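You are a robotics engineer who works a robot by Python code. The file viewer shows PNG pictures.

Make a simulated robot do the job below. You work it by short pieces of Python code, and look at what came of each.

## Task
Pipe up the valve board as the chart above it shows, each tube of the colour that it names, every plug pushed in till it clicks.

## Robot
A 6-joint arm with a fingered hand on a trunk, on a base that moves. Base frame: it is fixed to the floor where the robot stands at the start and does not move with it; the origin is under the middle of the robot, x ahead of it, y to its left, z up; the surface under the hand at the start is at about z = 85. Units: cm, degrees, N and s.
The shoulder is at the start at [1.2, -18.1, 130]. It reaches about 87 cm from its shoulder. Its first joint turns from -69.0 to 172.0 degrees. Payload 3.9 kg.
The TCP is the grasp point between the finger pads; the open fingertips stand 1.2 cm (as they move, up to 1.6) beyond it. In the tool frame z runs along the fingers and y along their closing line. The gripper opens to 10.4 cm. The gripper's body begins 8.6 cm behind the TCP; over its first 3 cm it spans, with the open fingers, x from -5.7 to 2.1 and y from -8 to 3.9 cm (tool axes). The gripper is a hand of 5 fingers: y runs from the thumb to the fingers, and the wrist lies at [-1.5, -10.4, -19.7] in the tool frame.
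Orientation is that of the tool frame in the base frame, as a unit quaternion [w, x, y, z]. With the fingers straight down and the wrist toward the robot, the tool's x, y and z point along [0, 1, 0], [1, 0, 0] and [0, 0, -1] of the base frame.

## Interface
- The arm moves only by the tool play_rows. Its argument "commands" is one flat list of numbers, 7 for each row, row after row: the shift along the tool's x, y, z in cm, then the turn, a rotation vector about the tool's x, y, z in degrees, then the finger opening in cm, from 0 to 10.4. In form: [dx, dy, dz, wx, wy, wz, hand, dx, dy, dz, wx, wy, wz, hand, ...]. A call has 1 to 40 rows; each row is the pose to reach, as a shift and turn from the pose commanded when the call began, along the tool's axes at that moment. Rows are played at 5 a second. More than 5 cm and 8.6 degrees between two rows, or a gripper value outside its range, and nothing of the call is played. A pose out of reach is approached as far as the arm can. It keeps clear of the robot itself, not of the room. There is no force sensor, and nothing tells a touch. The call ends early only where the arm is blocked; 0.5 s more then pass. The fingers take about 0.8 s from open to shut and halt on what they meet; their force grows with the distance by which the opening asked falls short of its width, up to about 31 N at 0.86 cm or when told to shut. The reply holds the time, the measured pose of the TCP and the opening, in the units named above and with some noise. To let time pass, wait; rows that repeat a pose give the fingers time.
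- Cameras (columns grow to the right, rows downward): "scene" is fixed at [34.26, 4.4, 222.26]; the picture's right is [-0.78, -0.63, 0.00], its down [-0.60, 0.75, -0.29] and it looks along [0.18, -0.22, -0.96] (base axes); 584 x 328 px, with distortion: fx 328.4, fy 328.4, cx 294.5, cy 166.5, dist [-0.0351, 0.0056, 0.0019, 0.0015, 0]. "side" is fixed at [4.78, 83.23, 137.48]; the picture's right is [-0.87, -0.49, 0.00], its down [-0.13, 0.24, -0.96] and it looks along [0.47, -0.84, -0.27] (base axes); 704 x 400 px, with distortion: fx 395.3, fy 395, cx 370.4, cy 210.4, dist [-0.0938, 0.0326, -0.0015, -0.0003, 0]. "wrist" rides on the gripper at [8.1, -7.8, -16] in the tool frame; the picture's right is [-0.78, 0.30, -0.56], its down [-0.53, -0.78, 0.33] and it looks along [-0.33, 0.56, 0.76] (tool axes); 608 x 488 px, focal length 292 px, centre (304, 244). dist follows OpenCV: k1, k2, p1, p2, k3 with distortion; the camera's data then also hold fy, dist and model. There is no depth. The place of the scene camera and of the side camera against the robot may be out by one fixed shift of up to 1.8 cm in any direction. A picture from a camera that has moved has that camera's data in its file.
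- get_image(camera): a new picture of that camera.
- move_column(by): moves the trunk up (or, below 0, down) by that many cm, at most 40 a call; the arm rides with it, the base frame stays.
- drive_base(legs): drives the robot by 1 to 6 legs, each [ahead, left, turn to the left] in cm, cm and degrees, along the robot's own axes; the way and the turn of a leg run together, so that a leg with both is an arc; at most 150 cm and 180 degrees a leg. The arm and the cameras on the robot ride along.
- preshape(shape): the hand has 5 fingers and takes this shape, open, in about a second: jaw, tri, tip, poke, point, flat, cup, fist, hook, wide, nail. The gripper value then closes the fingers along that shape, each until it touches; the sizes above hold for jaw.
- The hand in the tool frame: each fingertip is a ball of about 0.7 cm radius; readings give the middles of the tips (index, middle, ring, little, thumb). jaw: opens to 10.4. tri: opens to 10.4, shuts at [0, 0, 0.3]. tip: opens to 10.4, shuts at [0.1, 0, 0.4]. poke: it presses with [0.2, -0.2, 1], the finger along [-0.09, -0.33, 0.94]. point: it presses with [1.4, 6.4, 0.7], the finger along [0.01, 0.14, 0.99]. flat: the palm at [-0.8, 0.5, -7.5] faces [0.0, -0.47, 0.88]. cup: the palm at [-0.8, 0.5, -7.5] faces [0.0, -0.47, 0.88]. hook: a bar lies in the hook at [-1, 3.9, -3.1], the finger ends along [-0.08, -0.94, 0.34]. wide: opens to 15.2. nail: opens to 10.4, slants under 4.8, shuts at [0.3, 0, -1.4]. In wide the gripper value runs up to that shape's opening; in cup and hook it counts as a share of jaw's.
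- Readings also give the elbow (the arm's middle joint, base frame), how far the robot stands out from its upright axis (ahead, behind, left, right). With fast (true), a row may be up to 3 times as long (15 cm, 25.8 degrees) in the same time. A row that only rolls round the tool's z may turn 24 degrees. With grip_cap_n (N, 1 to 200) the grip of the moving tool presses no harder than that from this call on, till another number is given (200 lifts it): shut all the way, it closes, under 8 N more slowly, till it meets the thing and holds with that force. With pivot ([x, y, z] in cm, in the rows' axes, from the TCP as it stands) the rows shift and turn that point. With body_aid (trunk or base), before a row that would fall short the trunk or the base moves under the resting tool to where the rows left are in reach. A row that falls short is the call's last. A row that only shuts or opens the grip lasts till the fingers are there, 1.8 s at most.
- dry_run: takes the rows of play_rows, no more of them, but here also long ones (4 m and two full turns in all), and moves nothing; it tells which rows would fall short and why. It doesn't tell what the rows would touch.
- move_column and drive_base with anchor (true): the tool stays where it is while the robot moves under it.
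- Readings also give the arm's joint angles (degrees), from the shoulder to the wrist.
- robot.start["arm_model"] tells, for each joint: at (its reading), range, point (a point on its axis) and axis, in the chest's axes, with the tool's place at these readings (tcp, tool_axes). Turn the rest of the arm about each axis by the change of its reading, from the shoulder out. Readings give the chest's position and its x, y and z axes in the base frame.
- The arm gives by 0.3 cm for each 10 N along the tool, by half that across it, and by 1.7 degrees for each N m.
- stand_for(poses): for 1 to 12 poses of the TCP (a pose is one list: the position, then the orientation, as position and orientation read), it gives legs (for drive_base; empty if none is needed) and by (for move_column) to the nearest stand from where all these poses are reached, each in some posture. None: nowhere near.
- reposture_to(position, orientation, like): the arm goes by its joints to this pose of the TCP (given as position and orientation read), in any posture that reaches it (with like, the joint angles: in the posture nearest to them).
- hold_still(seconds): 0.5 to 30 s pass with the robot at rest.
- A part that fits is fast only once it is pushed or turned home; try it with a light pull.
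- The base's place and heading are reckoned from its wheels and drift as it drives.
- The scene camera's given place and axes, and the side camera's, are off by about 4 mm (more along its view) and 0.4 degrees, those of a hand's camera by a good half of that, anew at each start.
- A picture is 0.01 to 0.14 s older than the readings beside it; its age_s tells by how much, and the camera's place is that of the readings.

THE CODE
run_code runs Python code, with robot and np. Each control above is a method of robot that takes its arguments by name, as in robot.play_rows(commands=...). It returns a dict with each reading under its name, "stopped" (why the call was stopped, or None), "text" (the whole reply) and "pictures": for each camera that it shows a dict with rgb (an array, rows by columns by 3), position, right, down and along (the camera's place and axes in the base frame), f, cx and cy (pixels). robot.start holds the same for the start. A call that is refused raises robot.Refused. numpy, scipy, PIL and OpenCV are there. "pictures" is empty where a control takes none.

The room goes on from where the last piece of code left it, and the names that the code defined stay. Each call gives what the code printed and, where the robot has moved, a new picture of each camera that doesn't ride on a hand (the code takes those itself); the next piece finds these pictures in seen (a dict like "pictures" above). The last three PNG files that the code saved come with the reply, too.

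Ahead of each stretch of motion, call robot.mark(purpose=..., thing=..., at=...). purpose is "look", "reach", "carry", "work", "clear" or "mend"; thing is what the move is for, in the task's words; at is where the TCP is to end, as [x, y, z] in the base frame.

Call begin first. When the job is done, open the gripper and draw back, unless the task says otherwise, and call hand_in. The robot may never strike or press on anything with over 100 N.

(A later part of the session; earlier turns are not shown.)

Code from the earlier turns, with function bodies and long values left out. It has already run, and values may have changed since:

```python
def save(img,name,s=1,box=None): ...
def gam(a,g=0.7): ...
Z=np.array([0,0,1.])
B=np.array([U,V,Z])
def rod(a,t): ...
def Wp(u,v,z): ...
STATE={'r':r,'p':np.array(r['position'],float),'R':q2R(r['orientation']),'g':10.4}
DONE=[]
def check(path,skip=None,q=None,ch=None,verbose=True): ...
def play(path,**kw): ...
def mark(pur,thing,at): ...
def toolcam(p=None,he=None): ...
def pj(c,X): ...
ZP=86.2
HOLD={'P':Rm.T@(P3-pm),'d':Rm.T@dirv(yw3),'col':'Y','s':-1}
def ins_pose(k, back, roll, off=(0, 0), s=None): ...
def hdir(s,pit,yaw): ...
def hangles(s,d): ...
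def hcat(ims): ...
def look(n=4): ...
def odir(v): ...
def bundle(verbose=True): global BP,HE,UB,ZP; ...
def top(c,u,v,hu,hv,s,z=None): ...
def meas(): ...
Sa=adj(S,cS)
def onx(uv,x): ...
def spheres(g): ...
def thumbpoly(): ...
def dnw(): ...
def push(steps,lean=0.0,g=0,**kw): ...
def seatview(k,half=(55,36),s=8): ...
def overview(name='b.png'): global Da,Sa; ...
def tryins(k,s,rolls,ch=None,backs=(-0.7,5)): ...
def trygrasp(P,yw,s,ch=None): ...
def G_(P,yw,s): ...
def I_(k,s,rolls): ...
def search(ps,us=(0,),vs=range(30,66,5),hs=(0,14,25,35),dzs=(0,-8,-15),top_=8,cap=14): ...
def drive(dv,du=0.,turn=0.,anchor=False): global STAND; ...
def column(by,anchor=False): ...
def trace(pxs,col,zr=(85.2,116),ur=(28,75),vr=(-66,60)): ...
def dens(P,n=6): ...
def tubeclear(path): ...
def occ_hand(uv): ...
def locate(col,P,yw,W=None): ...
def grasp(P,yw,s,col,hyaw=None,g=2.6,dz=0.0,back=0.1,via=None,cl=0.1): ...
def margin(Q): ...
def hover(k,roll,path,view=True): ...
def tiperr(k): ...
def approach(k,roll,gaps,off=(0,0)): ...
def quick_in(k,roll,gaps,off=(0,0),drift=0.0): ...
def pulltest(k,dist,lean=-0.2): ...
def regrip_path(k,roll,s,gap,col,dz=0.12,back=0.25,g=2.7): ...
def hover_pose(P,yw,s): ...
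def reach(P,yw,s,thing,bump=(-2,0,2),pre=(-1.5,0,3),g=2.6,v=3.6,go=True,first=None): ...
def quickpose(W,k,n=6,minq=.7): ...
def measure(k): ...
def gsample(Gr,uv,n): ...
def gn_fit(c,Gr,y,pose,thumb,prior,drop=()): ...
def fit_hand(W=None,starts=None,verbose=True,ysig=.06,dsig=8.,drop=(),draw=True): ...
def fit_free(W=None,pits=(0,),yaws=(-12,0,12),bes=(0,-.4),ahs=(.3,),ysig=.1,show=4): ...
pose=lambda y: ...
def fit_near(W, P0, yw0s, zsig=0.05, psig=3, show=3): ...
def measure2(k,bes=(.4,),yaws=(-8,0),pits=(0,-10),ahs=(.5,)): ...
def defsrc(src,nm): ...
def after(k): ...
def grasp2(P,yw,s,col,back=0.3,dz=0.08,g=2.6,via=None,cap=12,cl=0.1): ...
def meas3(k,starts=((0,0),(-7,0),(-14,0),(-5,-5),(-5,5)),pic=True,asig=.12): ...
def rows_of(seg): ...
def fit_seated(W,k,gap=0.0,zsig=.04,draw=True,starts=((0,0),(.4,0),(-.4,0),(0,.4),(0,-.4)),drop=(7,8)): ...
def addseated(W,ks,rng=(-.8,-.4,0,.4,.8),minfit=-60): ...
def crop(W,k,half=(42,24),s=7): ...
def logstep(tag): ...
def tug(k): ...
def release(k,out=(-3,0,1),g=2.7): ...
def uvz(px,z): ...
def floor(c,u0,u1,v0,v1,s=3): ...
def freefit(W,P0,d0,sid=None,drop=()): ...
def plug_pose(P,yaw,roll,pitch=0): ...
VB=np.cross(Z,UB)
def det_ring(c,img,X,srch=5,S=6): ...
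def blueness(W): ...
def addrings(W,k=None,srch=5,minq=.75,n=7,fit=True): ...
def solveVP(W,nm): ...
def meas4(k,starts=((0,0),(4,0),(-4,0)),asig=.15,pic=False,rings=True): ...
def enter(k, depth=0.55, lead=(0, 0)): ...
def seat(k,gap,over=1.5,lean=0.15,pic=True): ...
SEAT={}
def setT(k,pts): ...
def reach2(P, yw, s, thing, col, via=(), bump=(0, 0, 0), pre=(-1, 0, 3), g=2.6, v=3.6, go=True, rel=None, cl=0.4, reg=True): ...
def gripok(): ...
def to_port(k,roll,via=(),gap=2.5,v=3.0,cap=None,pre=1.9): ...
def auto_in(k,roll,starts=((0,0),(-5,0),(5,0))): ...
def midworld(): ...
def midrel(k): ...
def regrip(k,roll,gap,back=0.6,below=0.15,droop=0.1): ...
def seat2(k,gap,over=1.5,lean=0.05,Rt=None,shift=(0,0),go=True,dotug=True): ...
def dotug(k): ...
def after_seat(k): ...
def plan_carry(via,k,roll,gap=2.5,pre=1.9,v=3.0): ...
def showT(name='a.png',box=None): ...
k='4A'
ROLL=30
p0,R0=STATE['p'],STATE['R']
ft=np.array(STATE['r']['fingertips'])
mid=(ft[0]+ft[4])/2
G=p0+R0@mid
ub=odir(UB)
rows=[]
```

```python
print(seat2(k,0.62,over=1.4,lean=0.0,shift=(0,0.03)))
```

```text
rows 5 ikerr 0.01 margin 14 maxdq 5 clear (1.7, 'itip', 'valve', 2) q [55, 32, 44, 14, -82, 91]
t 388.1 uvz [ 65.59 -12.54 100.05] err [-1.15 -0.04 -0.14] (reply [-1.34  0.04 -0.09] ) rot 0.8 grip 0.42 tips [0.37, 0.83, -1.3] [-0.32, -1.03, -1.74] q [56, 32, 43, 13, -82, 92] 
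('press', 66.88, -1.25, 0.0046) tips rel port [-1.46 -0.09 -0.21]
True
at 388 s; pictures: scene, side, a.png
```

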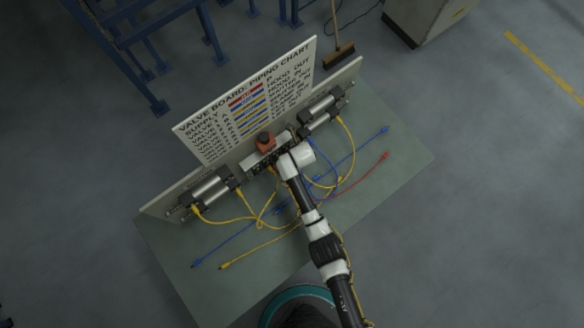

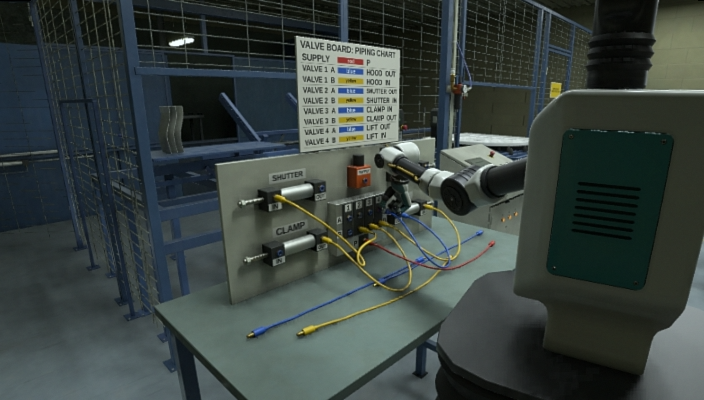

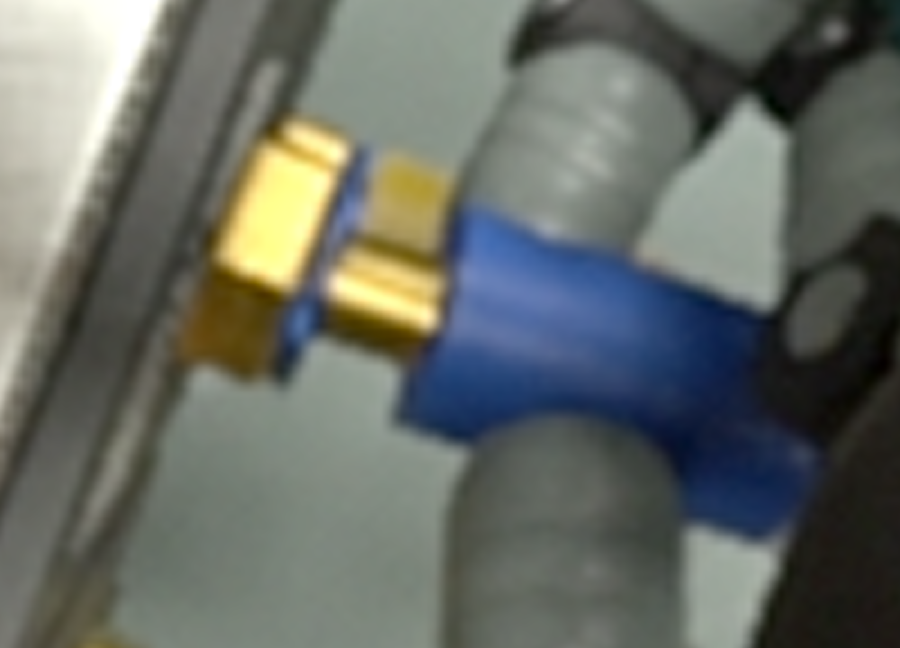

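```python
regrip(k,ROLL,0.72,back=0.55,below=0.08,droop=0.08); print(STATE['r']['fingertips'])
```

```text
rows 5 ikerr 0.01 margin 12 maxdq 10 clear (2.0, 'itip', 'valve', 0) q [46, 34, 56, 17, -83, 99]
t 390.8 uvz [ 65.16 -12.42 100.48] err [0.88 0.04 0.25] (reply [0.84 0.09 0.19] ) rot 0.7 grip 1.28 tips [0.35, 1.33, -1.45] [0.3, -1.26, -1.46] q [46, 34, 58, 17, -84, 99] 
W70 3A(1.2,1.5 q0.90 n81) 2A(1.3,1.7 q0.89 n93) 1B(0.8,2.3 q0.88 n58)
  VP [-0.08 -0.01  0.04 -0.18 -0.01 -0.04] rms 0.7
  fit -48.2 [ 0.64  0.13 -1.11] pitch -1.5 yaw 1.9 |  fit -48.1 [ 0.66  0.12 -1.12] pitch -3.2 yaw 1.4 | below tips 0.17 ahead 0.44
  POOR FIT
tip rel port (in,left,up) [1.95 0.02 0.16] gap face-mouth -0.25 dir yaw 0.4 pitch 0.6
tips rel port [-1.62 -0.14  0.15]
[[0.35, 1.33, -1.45], [-0.97, -0.3, -5.4], [-2.49, -0.75, -6.1], [-3.57, -0.69, -6.65], [0.3, -1.26, -1.46]]
at 391 s; pictures: scene, side, a.png
```

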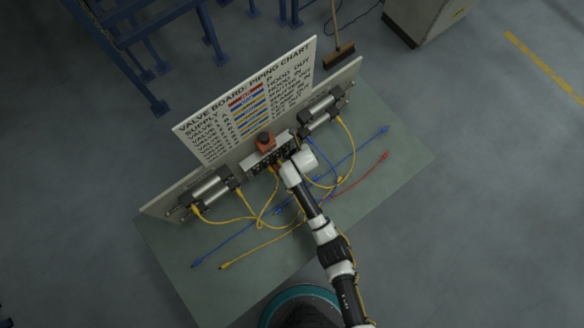

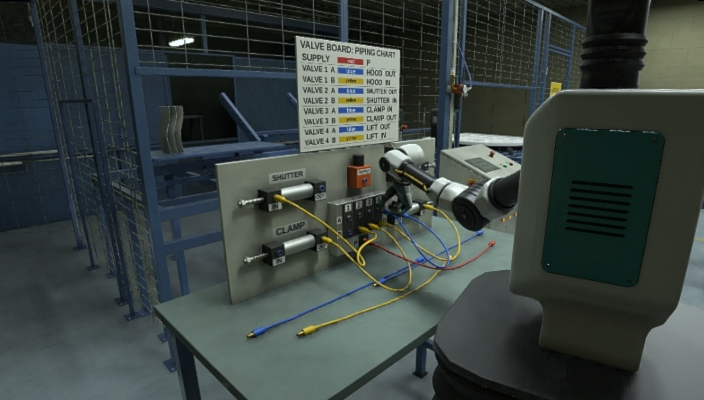

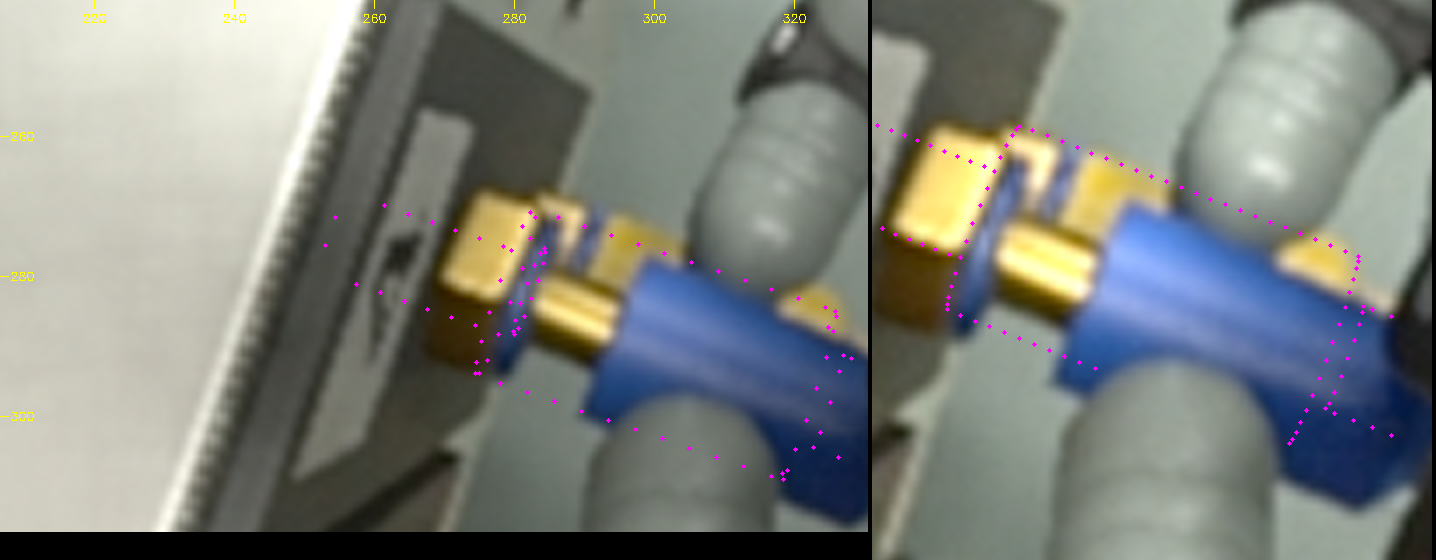

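```python
W=look(10); nm=addrings(W,k,srch=4,minq=.8,n=6); solveVP(W,nm)
y,wpose,tpose,im=fit_port(W,k,gaps=(.75,),yaws=(-4,0,4),pits=(-4,0,5),show=5,osig=.05)
P,d=tpose; ft=np.array(STATE['r']['fingertips']); mid=(ft[0]+ft[4])/2; dn=np.array([-d[2],0,d[0]]); print(P,hangles(1,d),'ahead %.2f below %.2f side %.2f'%((P-mid)@d,(P-mid)@dn,(P+(mid-P)@d*d)[1]-mid[1]),midrel(k))
tc=toolcam(W); print(pj(tc,ft[[0,4]])); save(hcat([gam(W['rgb']).astype(np.uint8),im]),'a.png')
```

```text
W71 3A(1.2,1.5 q0.90 n81) 2A(1.3,1.7 q0.89 n93) 1B(0.8,2.3 q0.88 n58)
  VP [-0.08 -0.01  0.04 -0.18 -0.01 -0.04] rms 0.7
 -84.0 gap 0.81 off [-0.02  0.  ] pitch,yaw [-3.5  -5.32]
 -83.3 gap 0.81 off [-0.04 -0.  ] pitch,yaw [-3.25 -5.7 ]
 -83.2 gap 0.80 off [-0.01  0.  ] pitch,yaw [-2.6  -5.11]
 -81.1 gap 0.81 off [-0.07 -0.01] pitch,yaw [-2.8  -6.71]
 -80.2 gap 0.81 off [-0.08 -0.01] pitch,yaw [-2.73 -6.98]
[-0.24 -0.25 -1.56] (np.float64(0.6719981118581089), np.float64(6.9538966064217735)) ahead -0.57 below 0.18 side -0.21 [-1.62 -0.14  0.15]
[[314.33 272.14]
 [302.99 309.25]]
at 391 s; pictures: a.png
```

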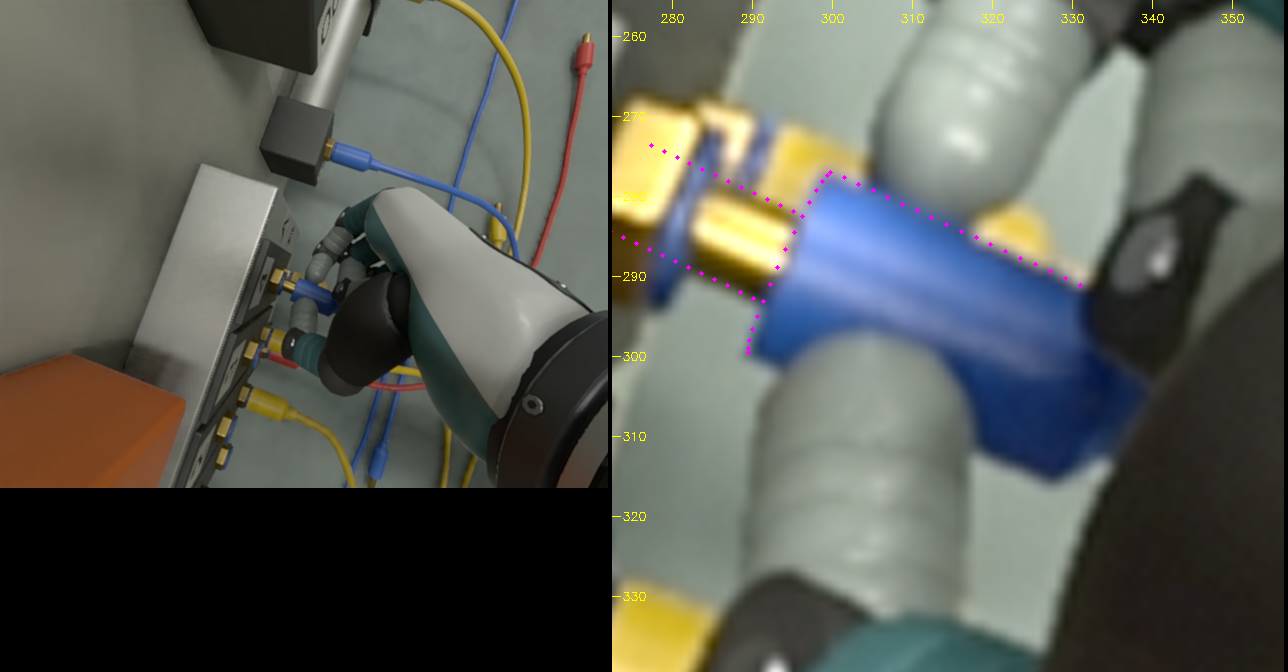

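```python
defsrc('''
def portstate(k,gap,pic=True):
    W=look(8); nm=addrings(W,k,srch=4,minq=.8,n=6); solveVP(W,nm)
    y,wpose,tpose,im=fit_port(W,k,gaps=(gap,),yaws=(-4,0,4),pits=(-4,0,5),show=3,osig=.05); s=HOLD['s']
    P,d=tpose; ft=np.array(STATE['r']['fingertips']); mid=(ft[0]+ft[4])/2; dn=np.array([-s*d[2],0,s*d[0]]); HOLD.update(P=P,d=d)
    print(P,np.round(hangles(s,d),1),'ahead %.2f below %.2f side %.2f'%((P-mid)@d,(P-mid)@dn,(P+(mid-P)@d*d)[1]-mid[1]),midrel(k),logstep('')[2])
    if pic: save(im,'a.png')
    return y
''','portstate')
regrip(k,ROLL,0.8,back=0.5,below=0.05,droop=0.08); y=portstate(k,0.8)
```

```text
rows 5 ikerr 0.00 margin 21 maxdq 3 clear (2.5, 'itip', 'valve', 0) q [45, 35, 60, 18, -84, 100]
t 393.8 uvz [ 64.34 -12.27  99.94] err [ 0.09  0.17 -0.27] (reply [ 0.    0.2  -0.08] ) rot 0.5 grip 1.01 tips [0.4, 1.14, -1.36] [0.18, -1.3, -1.56] q [44, 35, 62, 18, -85, 100] 
W72 4A(0.7,1.3 q0.85 n86) 3A(1.0,0.5 q0.91 n94) 2A(1.3,-0.3 q0.91 n106) 1B(0.5,1.2 q0.88 n66)
  VP [-0.05 -0.01 -0.17 -0.26 -0.06 -0.  ] rms 1.2
  fit -74.8 [ 0.62 -0.   -1.26] pitch -2.5 yaw -0.3 |  fit -74.4 [ 0.62 -0.   -1.27] pitch -1.2 yaw 0.2 | below tips 0.04 ahead 0.39
tip rel port (in,left,up) [ 0.93 -0.02 -0.07] gap face-mouth 0.77 dir yaw -0.6 pitch 2.4
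tips rel port [-2.53  0.07 -0.15]
W73 4A(0.7,1.3 q0.85 n86) 3A(1.2,0.3 q0.91 n94) 2A(1.3,-0.3 q0.91 n106) 1B(0.5,1.2 q0.88 n66)
  VP [-0.05  0.   -0.18 -0.29 -0.06 -0.  ] rms 1.3
 -74.1 gap 0.77 off [-0.01 -0.01] pitch,yaw [ 3.49 -0.68]
 -73.9 gap 0.77 off [-0.01 -0.01] pitch,yaw [ 2.86 -0.67]
 -73.1 gap 0.78 off [-0.01 -0.01] pitch,yaw [ 2.31 -0.63]
[ 0.64 -0.02 -1.3 ] [-3.4 -0.8] ahead 0.39 below -0.00 side 0.06 [-2.52  0.08 -0.14] 0.07
at 394 s; pictures: scene, side, a.png
```

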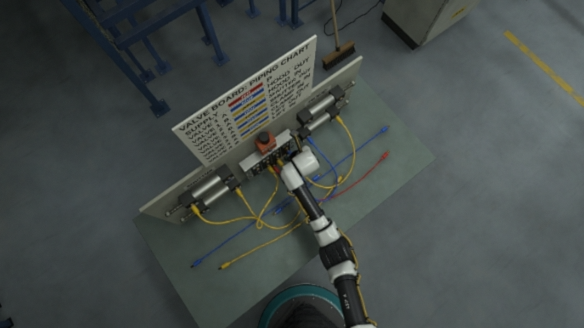

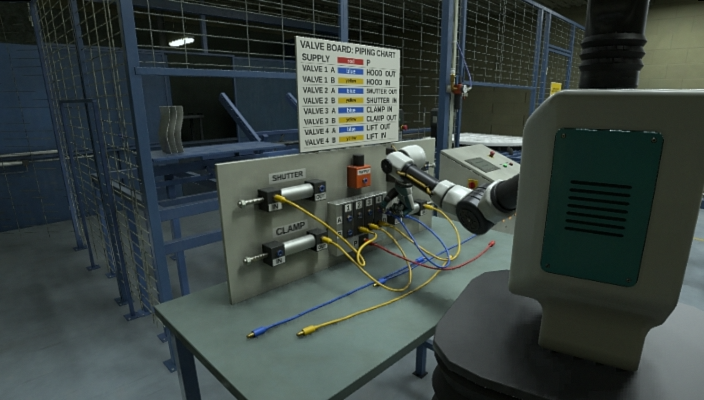

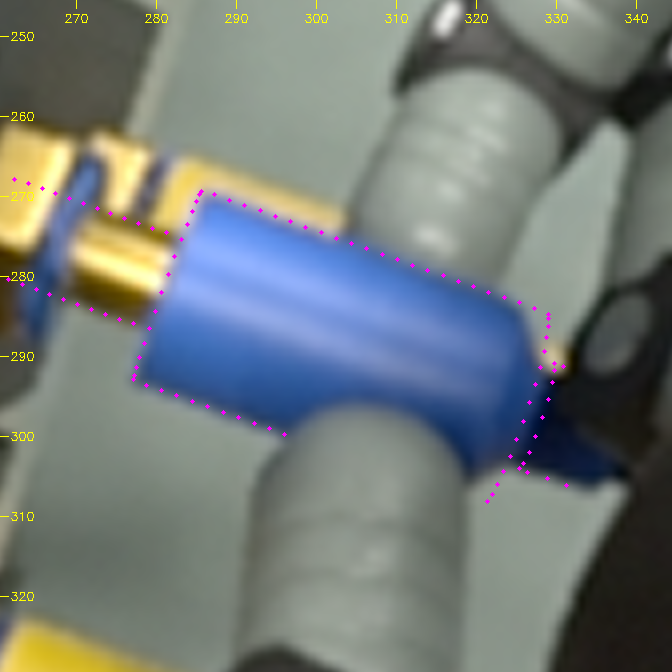

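```python
print(seat2(k,0.8,over=1.45,lean=0.0,shift=(-0.03,0.12)))
```

```text
rows 6 ikerr 0.01 margin 20 maxdq 4 clear (2.1, 'itip', 'valve', 3) q [49, 33, 53, 15, -82, 98]
t 395.4 uvz [ 65.15 -12.53 100.19] err [-1.35 -0.04 -0.13] (reply [-1.26  0.04 -0.23] ) rot 0.4 grip 1.0 tips [0.4, 1.14, -1.36] [-0.33, -1.21, -1.68] q [49, 33, 52, 14, -82, 98] 
('press', 66.63, -1.3, 0.0043) tips rel port [-2.01 -0.11 -0.13]
True
at 395 s; pictures: scene, side, a.png
```

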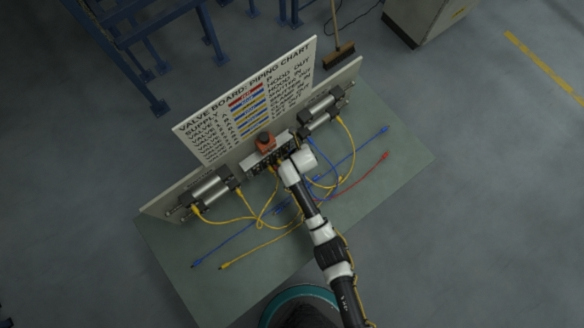

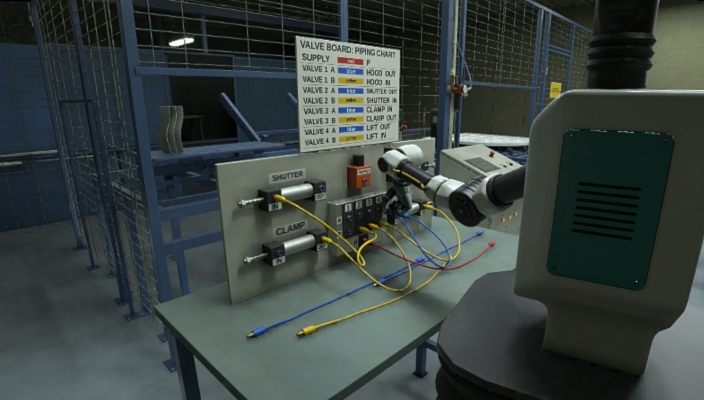

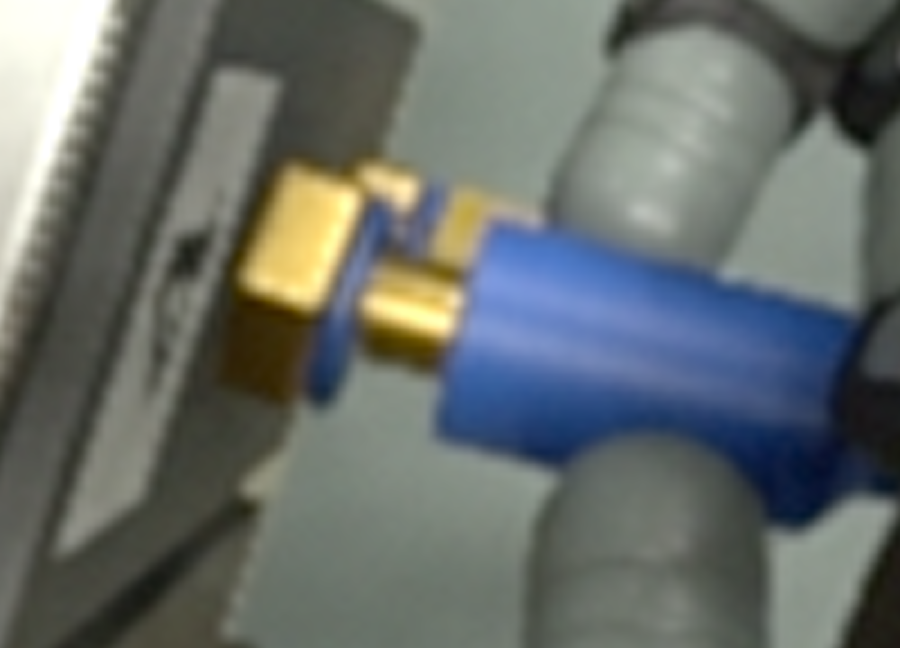

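```python
y=portstate(k,0.68)
for kk,v in SEAT.items(): print(kk,[l[:4] for l in v])
```

```text
W74 3A(2.2,1.2 q0.86 n83) 2A(2.2,1.7 q0.91 n95)
  VP [-0.13 -0.04  0.06 -0.04  0.03 -0.04] rms 0.4
 -79.3 gap 0.80 off [-0.03 -0.01] pitch,yaw [-9.05  3.82]
 -79.2 gap 0.80 off [-0.03 -0.01] pitch,yaw [-9.01  3.91]
 -78.8 gap 0.80 off [-0.04 -0.01] pitch,yaw [-9.22  3.37]
[ 0.01 -0.24 -2.08] [9.7 0.8] ahead -0.37 below -0.43 side -0.20 [-1.86 -0.11 -0.19] -1.23
2B [('press', 67.05, -1.03, 0.0049), ('tug', 65.73, 0.02, 0.0093)]
4B [('press', 67.03, -1.25, 0.0057), ('tug', 65.4, 0.12, 0.0114)]
LII [('press', 67.17, -0.94, 0.005), ('tug', 65.85, 0.1, 0.0095)]
LIO [('press', 67.37, -1.08, 0.0053), ('tug', 65.91, 0.22, 0.0105)]
4A [('press', 66.63, -1.3, 0.0043)]
at 395 s; pictures: a.png
```

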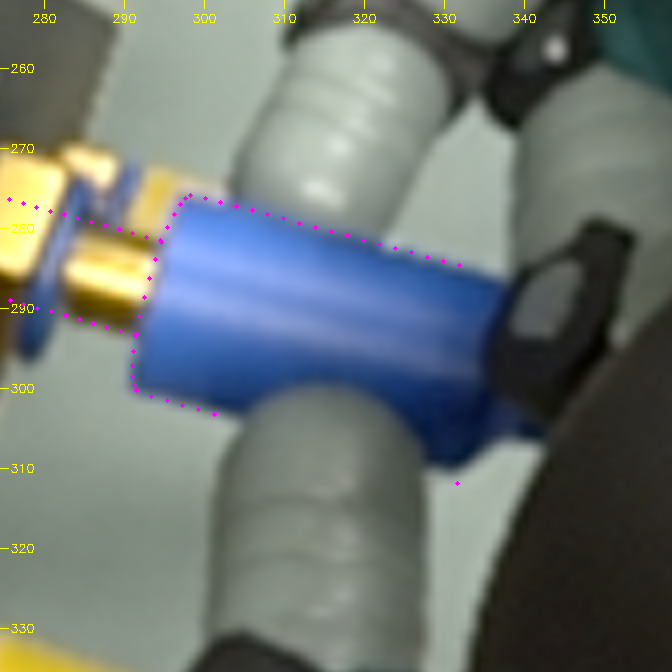

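```python
p0,R0=STATE['p'],STATE['R']; ub=odir(UB); vb=odir(VB)
rows=[(p0+f*(0.22*vb-0.45*Z),R0,0) for f in (.25,.5,.75,1)]; check([(p-1.2*ub,R,g) for p,R,g in rows],k)
play(rows,grip_cap_n=31); L=logstep('press'); print(L[:4],midrel(k)); y=portstate(k,0.4,pic=False); save(crop(L[4],k,(50,36),9),'a.png')
```

```text
rows 4 ikerr 0.01 margin 18 maxdq 2 clear (2.4, 'itip', '4B', 3) q [50, 33, 51, 15, -81, 97]
t 396.5 uvz [ 65.3  -12.52  99.98] err [-1.2  -0.24  0.11] (reply [-1.22 -0.2   0.22] ) rot 0.6 grip 1.06 tips [0.39, 1.16, -1.47] [-0.33, -1.21, -1.68] q [49, 32, 52, 14, -81, 98] 
('press', 66.63, -1.21, 0.004) [-1.9  -0.11 -0.3 ]
W75 3A(2.8,0.0 q0.88 n85) 2A(3.0,-0.3 q0.89 n98) 1B(1.5,2.0 q0.81 n61)
  VP [-0.2   0.12  0.   -0.34 -0.06  0.04] rms 1.8
 -62.2 gap 0.19 off [-0.14 -0.  ] pitch,yaw [-8.27 -1.71]
 -61.5 gap 0.42 off [-0.15 -0.01] pitch,yaw [18.7  -2.35]
 -61.4 gap 0.18 off [-0.14 -0.01] pitch,yaw [-7.74 -2.04]
[ 0.43 -0.25 -1.92] [6.7 5.1] ahead 0.11 below -0.51 side -0.23 [-1.73 -0.05 -0.32] -1.13
at 396 s; pictures: scene, side, a.png
```

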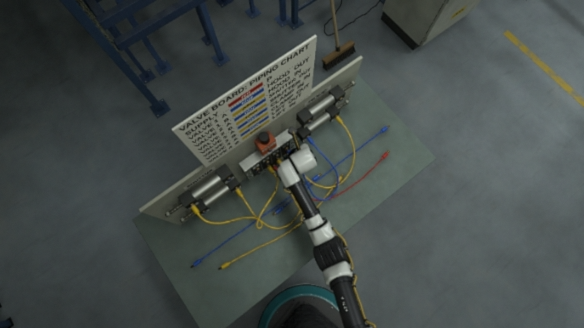

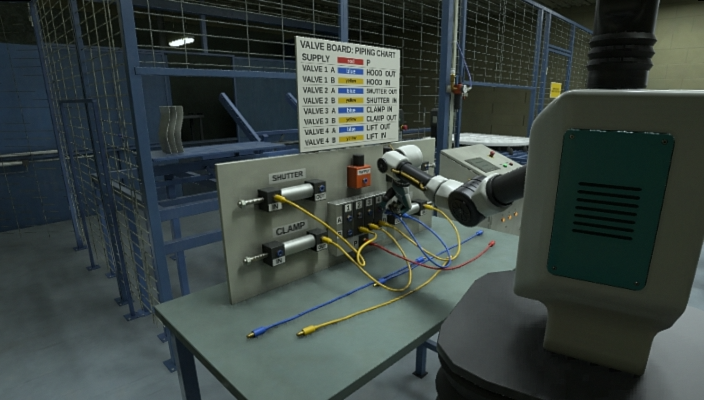

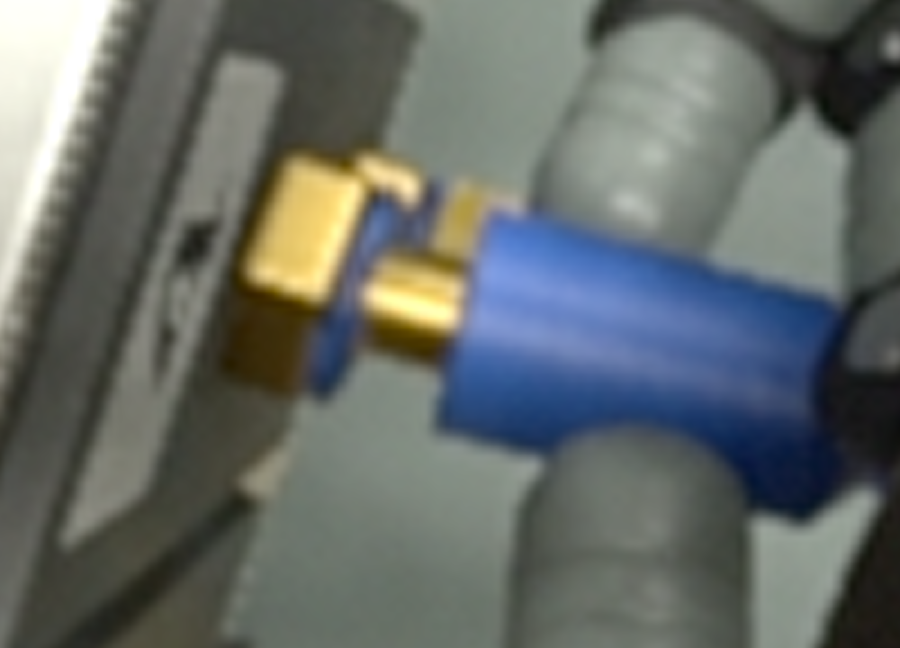

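```python
defsrc('''
def regrip2(k,roll,gap,back=0.55,below=0.15,droop=0.05,left=0.0,at=None):
    s=HOLD['s']; at=at or AT[s]; R=toolR(UB,at,roll,s); d=hdir(s,at-AT[s],0); dn=R@np.array([-s*d[2],0,s*d[0]]); m0=np.array([0.28,-0.08,-1.47])
    p,R=w2o(PT[k]-(gap+PH+back)*UB-droop*Z+left*VB-below*dn-R@m0,R); p0,R0=STATE['p'],STATE['R']; pm=meas()[0]; p1=p0+0.8*(pm-p0)
    rows=[(p1,R0,0),(p1,R0,2.3),((p1+p)/2,slerp(R0,R,.5),2.3),(p,R,2.3),(p,R,2.0),(p,R,0)]; check(rows,k)
    mark('mend','plug in '+NAMES[k],p); play(rows,grip_cap_n=31); HOLD.update(P=m0+back*d+below*np.array([-s*d[2],0,s*d[0]]),d=d)
''','regrip2')
regrip2(k,ROLL,0.72,back=0.6,below=0.15,droop=0.0,at=26); y=portstate(k,0.75); print(STATE['r']['fingertips'])
```

```text
rows 6 ikerr 0.00 margin 17 maxdq 4 clear (2.1, 'itip', 'valve', 0) q [49, 34, 53, 16, -84, 97]
t 399.3 uvz [ 64.2  -12.32 100.18] err [ 0.02  0.16 -0.18] (reply [-0.09  0.16 -0.03] ) rot 0.4 grip 1.22 tips [0.32, 1.31, -1.41] [0.22, -1.24, -1.57] q [45, 34, 60, 18, -87, 99] 
W76 3A(1.3,-0.8 q0.92 n87) 2A(1.5,-1.7 q0.91 n100) 1B(0.7,0.0 q0.88 n62)
  VP [-0.09  0.09 -0.05 -0.17 -0.05  0.03] rms 1.2
 -73.6 gap 0.65 off [0.02 0.  ] pitch,yaw [ 5.12 -1.17]
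 -72.4 gap 0.67 off [ 0.03 -0.  ] pitch,yaw [ 4.03 -1.06]
 -70.3 gap 0.79 off [ 0.01 -0.01] pitch,yaw [-6.6  -0.99]
[ 0.78  0.08 -1.11] [-6.9 -1.3] ahead 0.61 below 0.17 side 0.05 [-2.64  0.04 -0.06] -0.01
[[0.32, 1.31, -1.41], [-0.84, -0.31, -5.27], [-2.48, -0.73, -6.18], [-3.63, -0.71, -6.74], [0.22, -1.24, -1.57]]
at 399 s; pictures: scene, side, a.png
```

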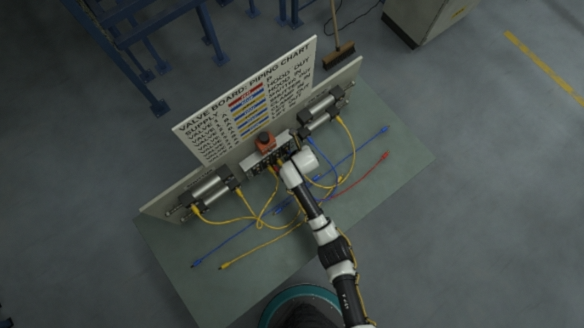

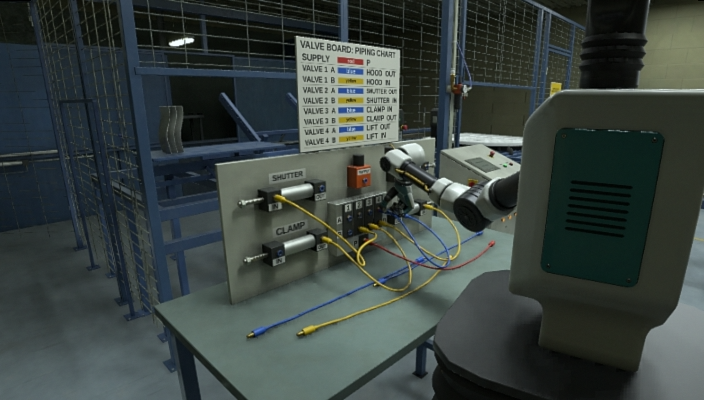

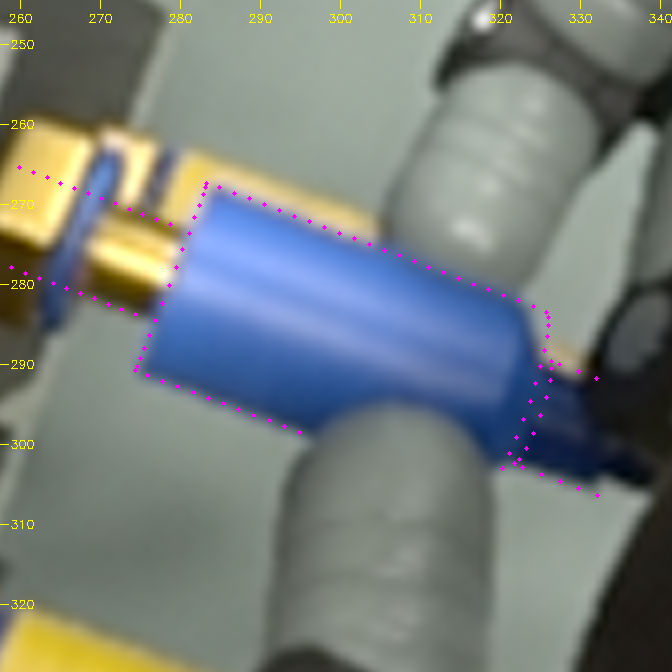

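```python
mark('work','press the plug home in VALVE 4 A',ins_pose(k,0,ROLL)[0]); p0,R0=STATE['p'],STATE['R']; ub=odir(UB); vb=odir(VB)
play([(p0+s*ub+min(1,s/.6)*0.1*Z,R0,0) for s in (0.3,0.6,0.9)],grip_cap_n=31); y=portstate(k,0.6); print(STATE['r']['fingertips'])
```

```text
t 400.2 uvz [ 64.53 -12.45 100.23] err [-0.55  0.05 -0.23] (reply [-0.76  0.1  -0.12] ) rot 0.3 grip 1.13 tips [0.5, 1.36, -1.38] [0.12, -1.18, -1.69] q [48, 34, 56, 16, -86, 98] 
W77 3A(-0.7,0.0 q0.89 n83) 2A(-0.3,-0.5 q0.92 n94) 1B(-1.0,2.0 q0.85 n59)
  VP [-0.    0.1  -0.   -0.29 -0.1  -0.01] rms 1.8
 -73.6 gap 0.59 off [ 0.   -0.02] pitch,yaw [4.63 2.15]
 -73.0 gap 0.58 off [-0.01 -0.01] pitch,yaw [4.68 1.92]
 -72.4 gap 0.58 off [-0.   -0.01] pitch,yaw [5.51 1.96]
[ 0.6   0.03 -1.18] [-5.1 -4.4] ahead 0.40 below 0.22 side -0.03 [-2.37 -0.22 -0.04] -0.67
[[0.5, 1.36, -1.38], [-0.9, -0.3, -5.81], [-2.48, -0.41, -6.52], [-3.66, -0.64, -6.97], [0.12, -1.18, -1.69]]
at 400 s; pictures: scene, side, a.png
```

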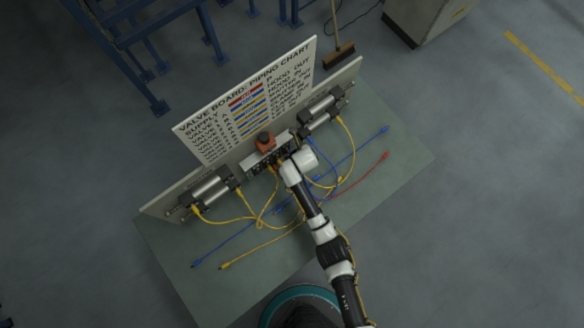

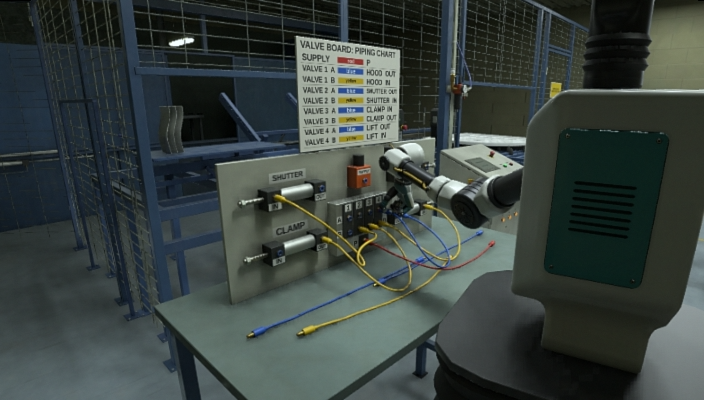

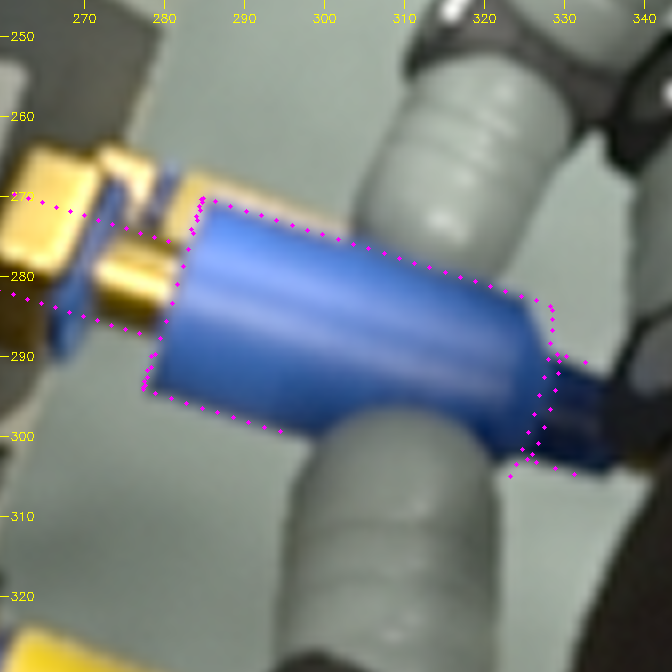

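```python
p0,R0=STATE['p'],STATE['R']
steps=[(.12,.12,.1),(.22,.32,.16),(.3,.2,.34),(.36,.04,.2),(.42,.2,.04),(.45,.2,.18)]
play([(p0+a*ub+b*vb+c_*Z,R0,0) for a,b,c_ in steps],grip_cap_n=31); L=logstep('press'); print(L[:4],midrel(k)); y=portstate(k,0.4,pic=False); save(crop(L[4],k,(50,36),9),'a.png')
```

```text
t 401.8 uvz [ 65.06 -12.33 100.4 ] err [-0.47 -0.03 -0.23] (reply [-0.51 -0.06 -0.15] ) rot 0.3 grip 1.1 tips [0.4, 1.31, -1.43] [0.1, -1.1, -1.64] q [50, 33, 54, 15, -85, 97] 
('press', 65.66, -0.49, 0.008) [-1.87 -0.09  0.12]
W78 3A(1.5,1.5 q0.92 n76) 2A(1.7,1.0 q0.91 n87) 1B(0.5,2.5 q0.84 n54)
  VP [-0.12  0.01 -0.01 -0.27 -0.07  0.04] rms 1.4
 -58.1 gap 0.26 off [0.01 0.01] pitch,yaw [26.11 -0.9 ]
 -56.3 gap 0.22 off [-0.03  0.  ] pitch,yaw [-20.42   0.34]
 -55.8 gap 0.21 off [-0.11  0.01] pitch,yaw [-22.35  -3.08]
[ 0.16  0.37 -0.69] [-25.4 -12.1] ahead -0.11 below 0.83 side 0.24 [-1.75 -0.14  0.12] -0.43
at 402 s; pictures: scene, side, a.png
```

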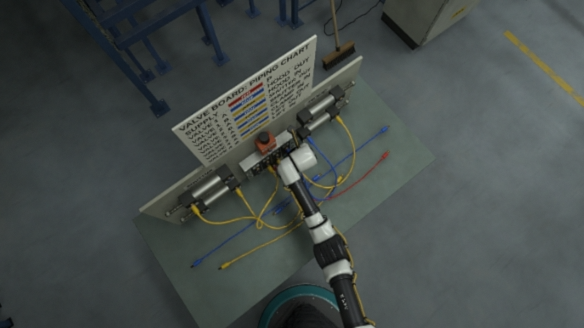

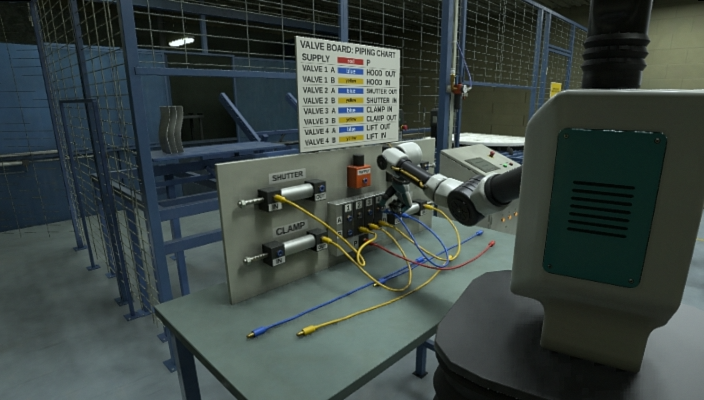

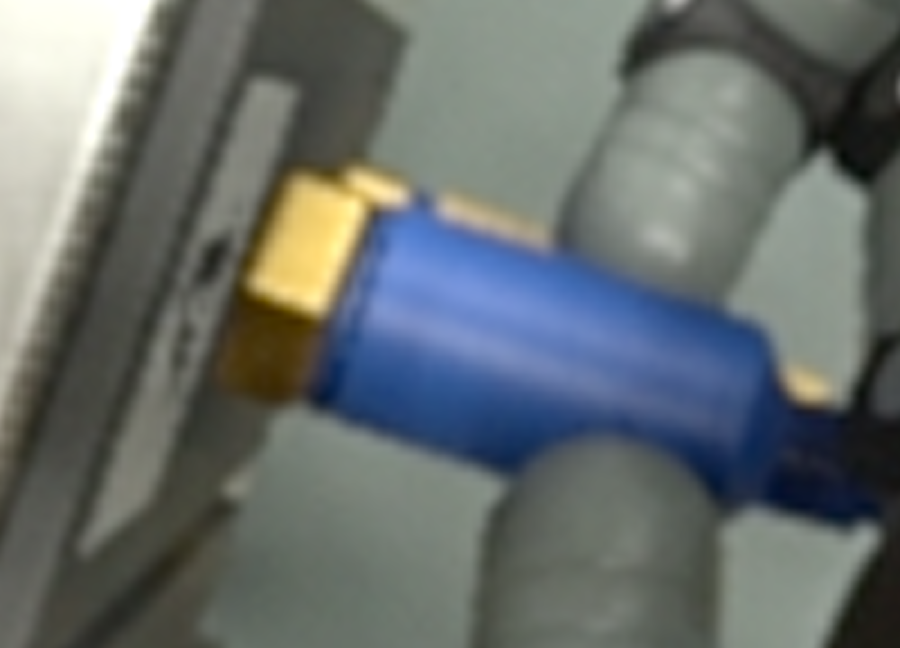

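```python
HOLD.update(P=np.array([0.6,0.0,-1.25]),d=hdir(1,-2,0)); SEAT[k]=(L,); dotug(k); overview()
Y3L=Wp(48.2,34.2,ZP); save(top(Sa,48,33,8,12,30),'c.png')
if '4A' not in DONE: DONE.append('4A')
o=search([G_(Y3L,82,1),I_('1B',1,[-20,-30,-38]),I_('1B',1,[0,10,20])],us=(-8,-4,0),vs=range(30,66,5),hs=(0,12,25),dzs=(0,-8),top_=10)
```

```text
t 402.5 uvz [ 64.9  -12.21 100.43] err [ 0.18  0.07 -0.2 ] (reply [ 0.17 -0.02 -0.2 ] ) rot 0.2 grip 1.1 tips [0.4, 1.31, -1.43] [0.23, -1.08, -1.62] q [47, 34, 57, 16, -86, 98] 
('tug', 64.85, 0.17, 0.0107)
(np.float64(42.7), (0, 50, 12, -8), [14, 26, 26])
(np.float64(42.7), (0, 45, 25, 0), [18, 28, 26])
(np.float64(42.7), (-4, 50, 25, 0), [26, 18, 22])
(np.float64(42.7), (-4, 45, 25, 0), [25, 21, 27])
(np.float64(42.7), (-4, 40, 25, 0), [16, 23, 29])
(np.float64(42.6), (0, 55, 12, 0), [25, 15, 17])
(np.float64(42.6), (0, 55, 12, -8), [16, 22, 23])
(np.float64(42.6), (0, 50, 12, 0), [19, 19, 23])
(np.float64(42.6), (-4, 45, 25, -8), [14, 26, 23])
(np.float64(42.6), (-4, 40, 25, -8), [16, 25, 19])
at 403 s; pictures: scene, side, a.png, b.png, c.png
```

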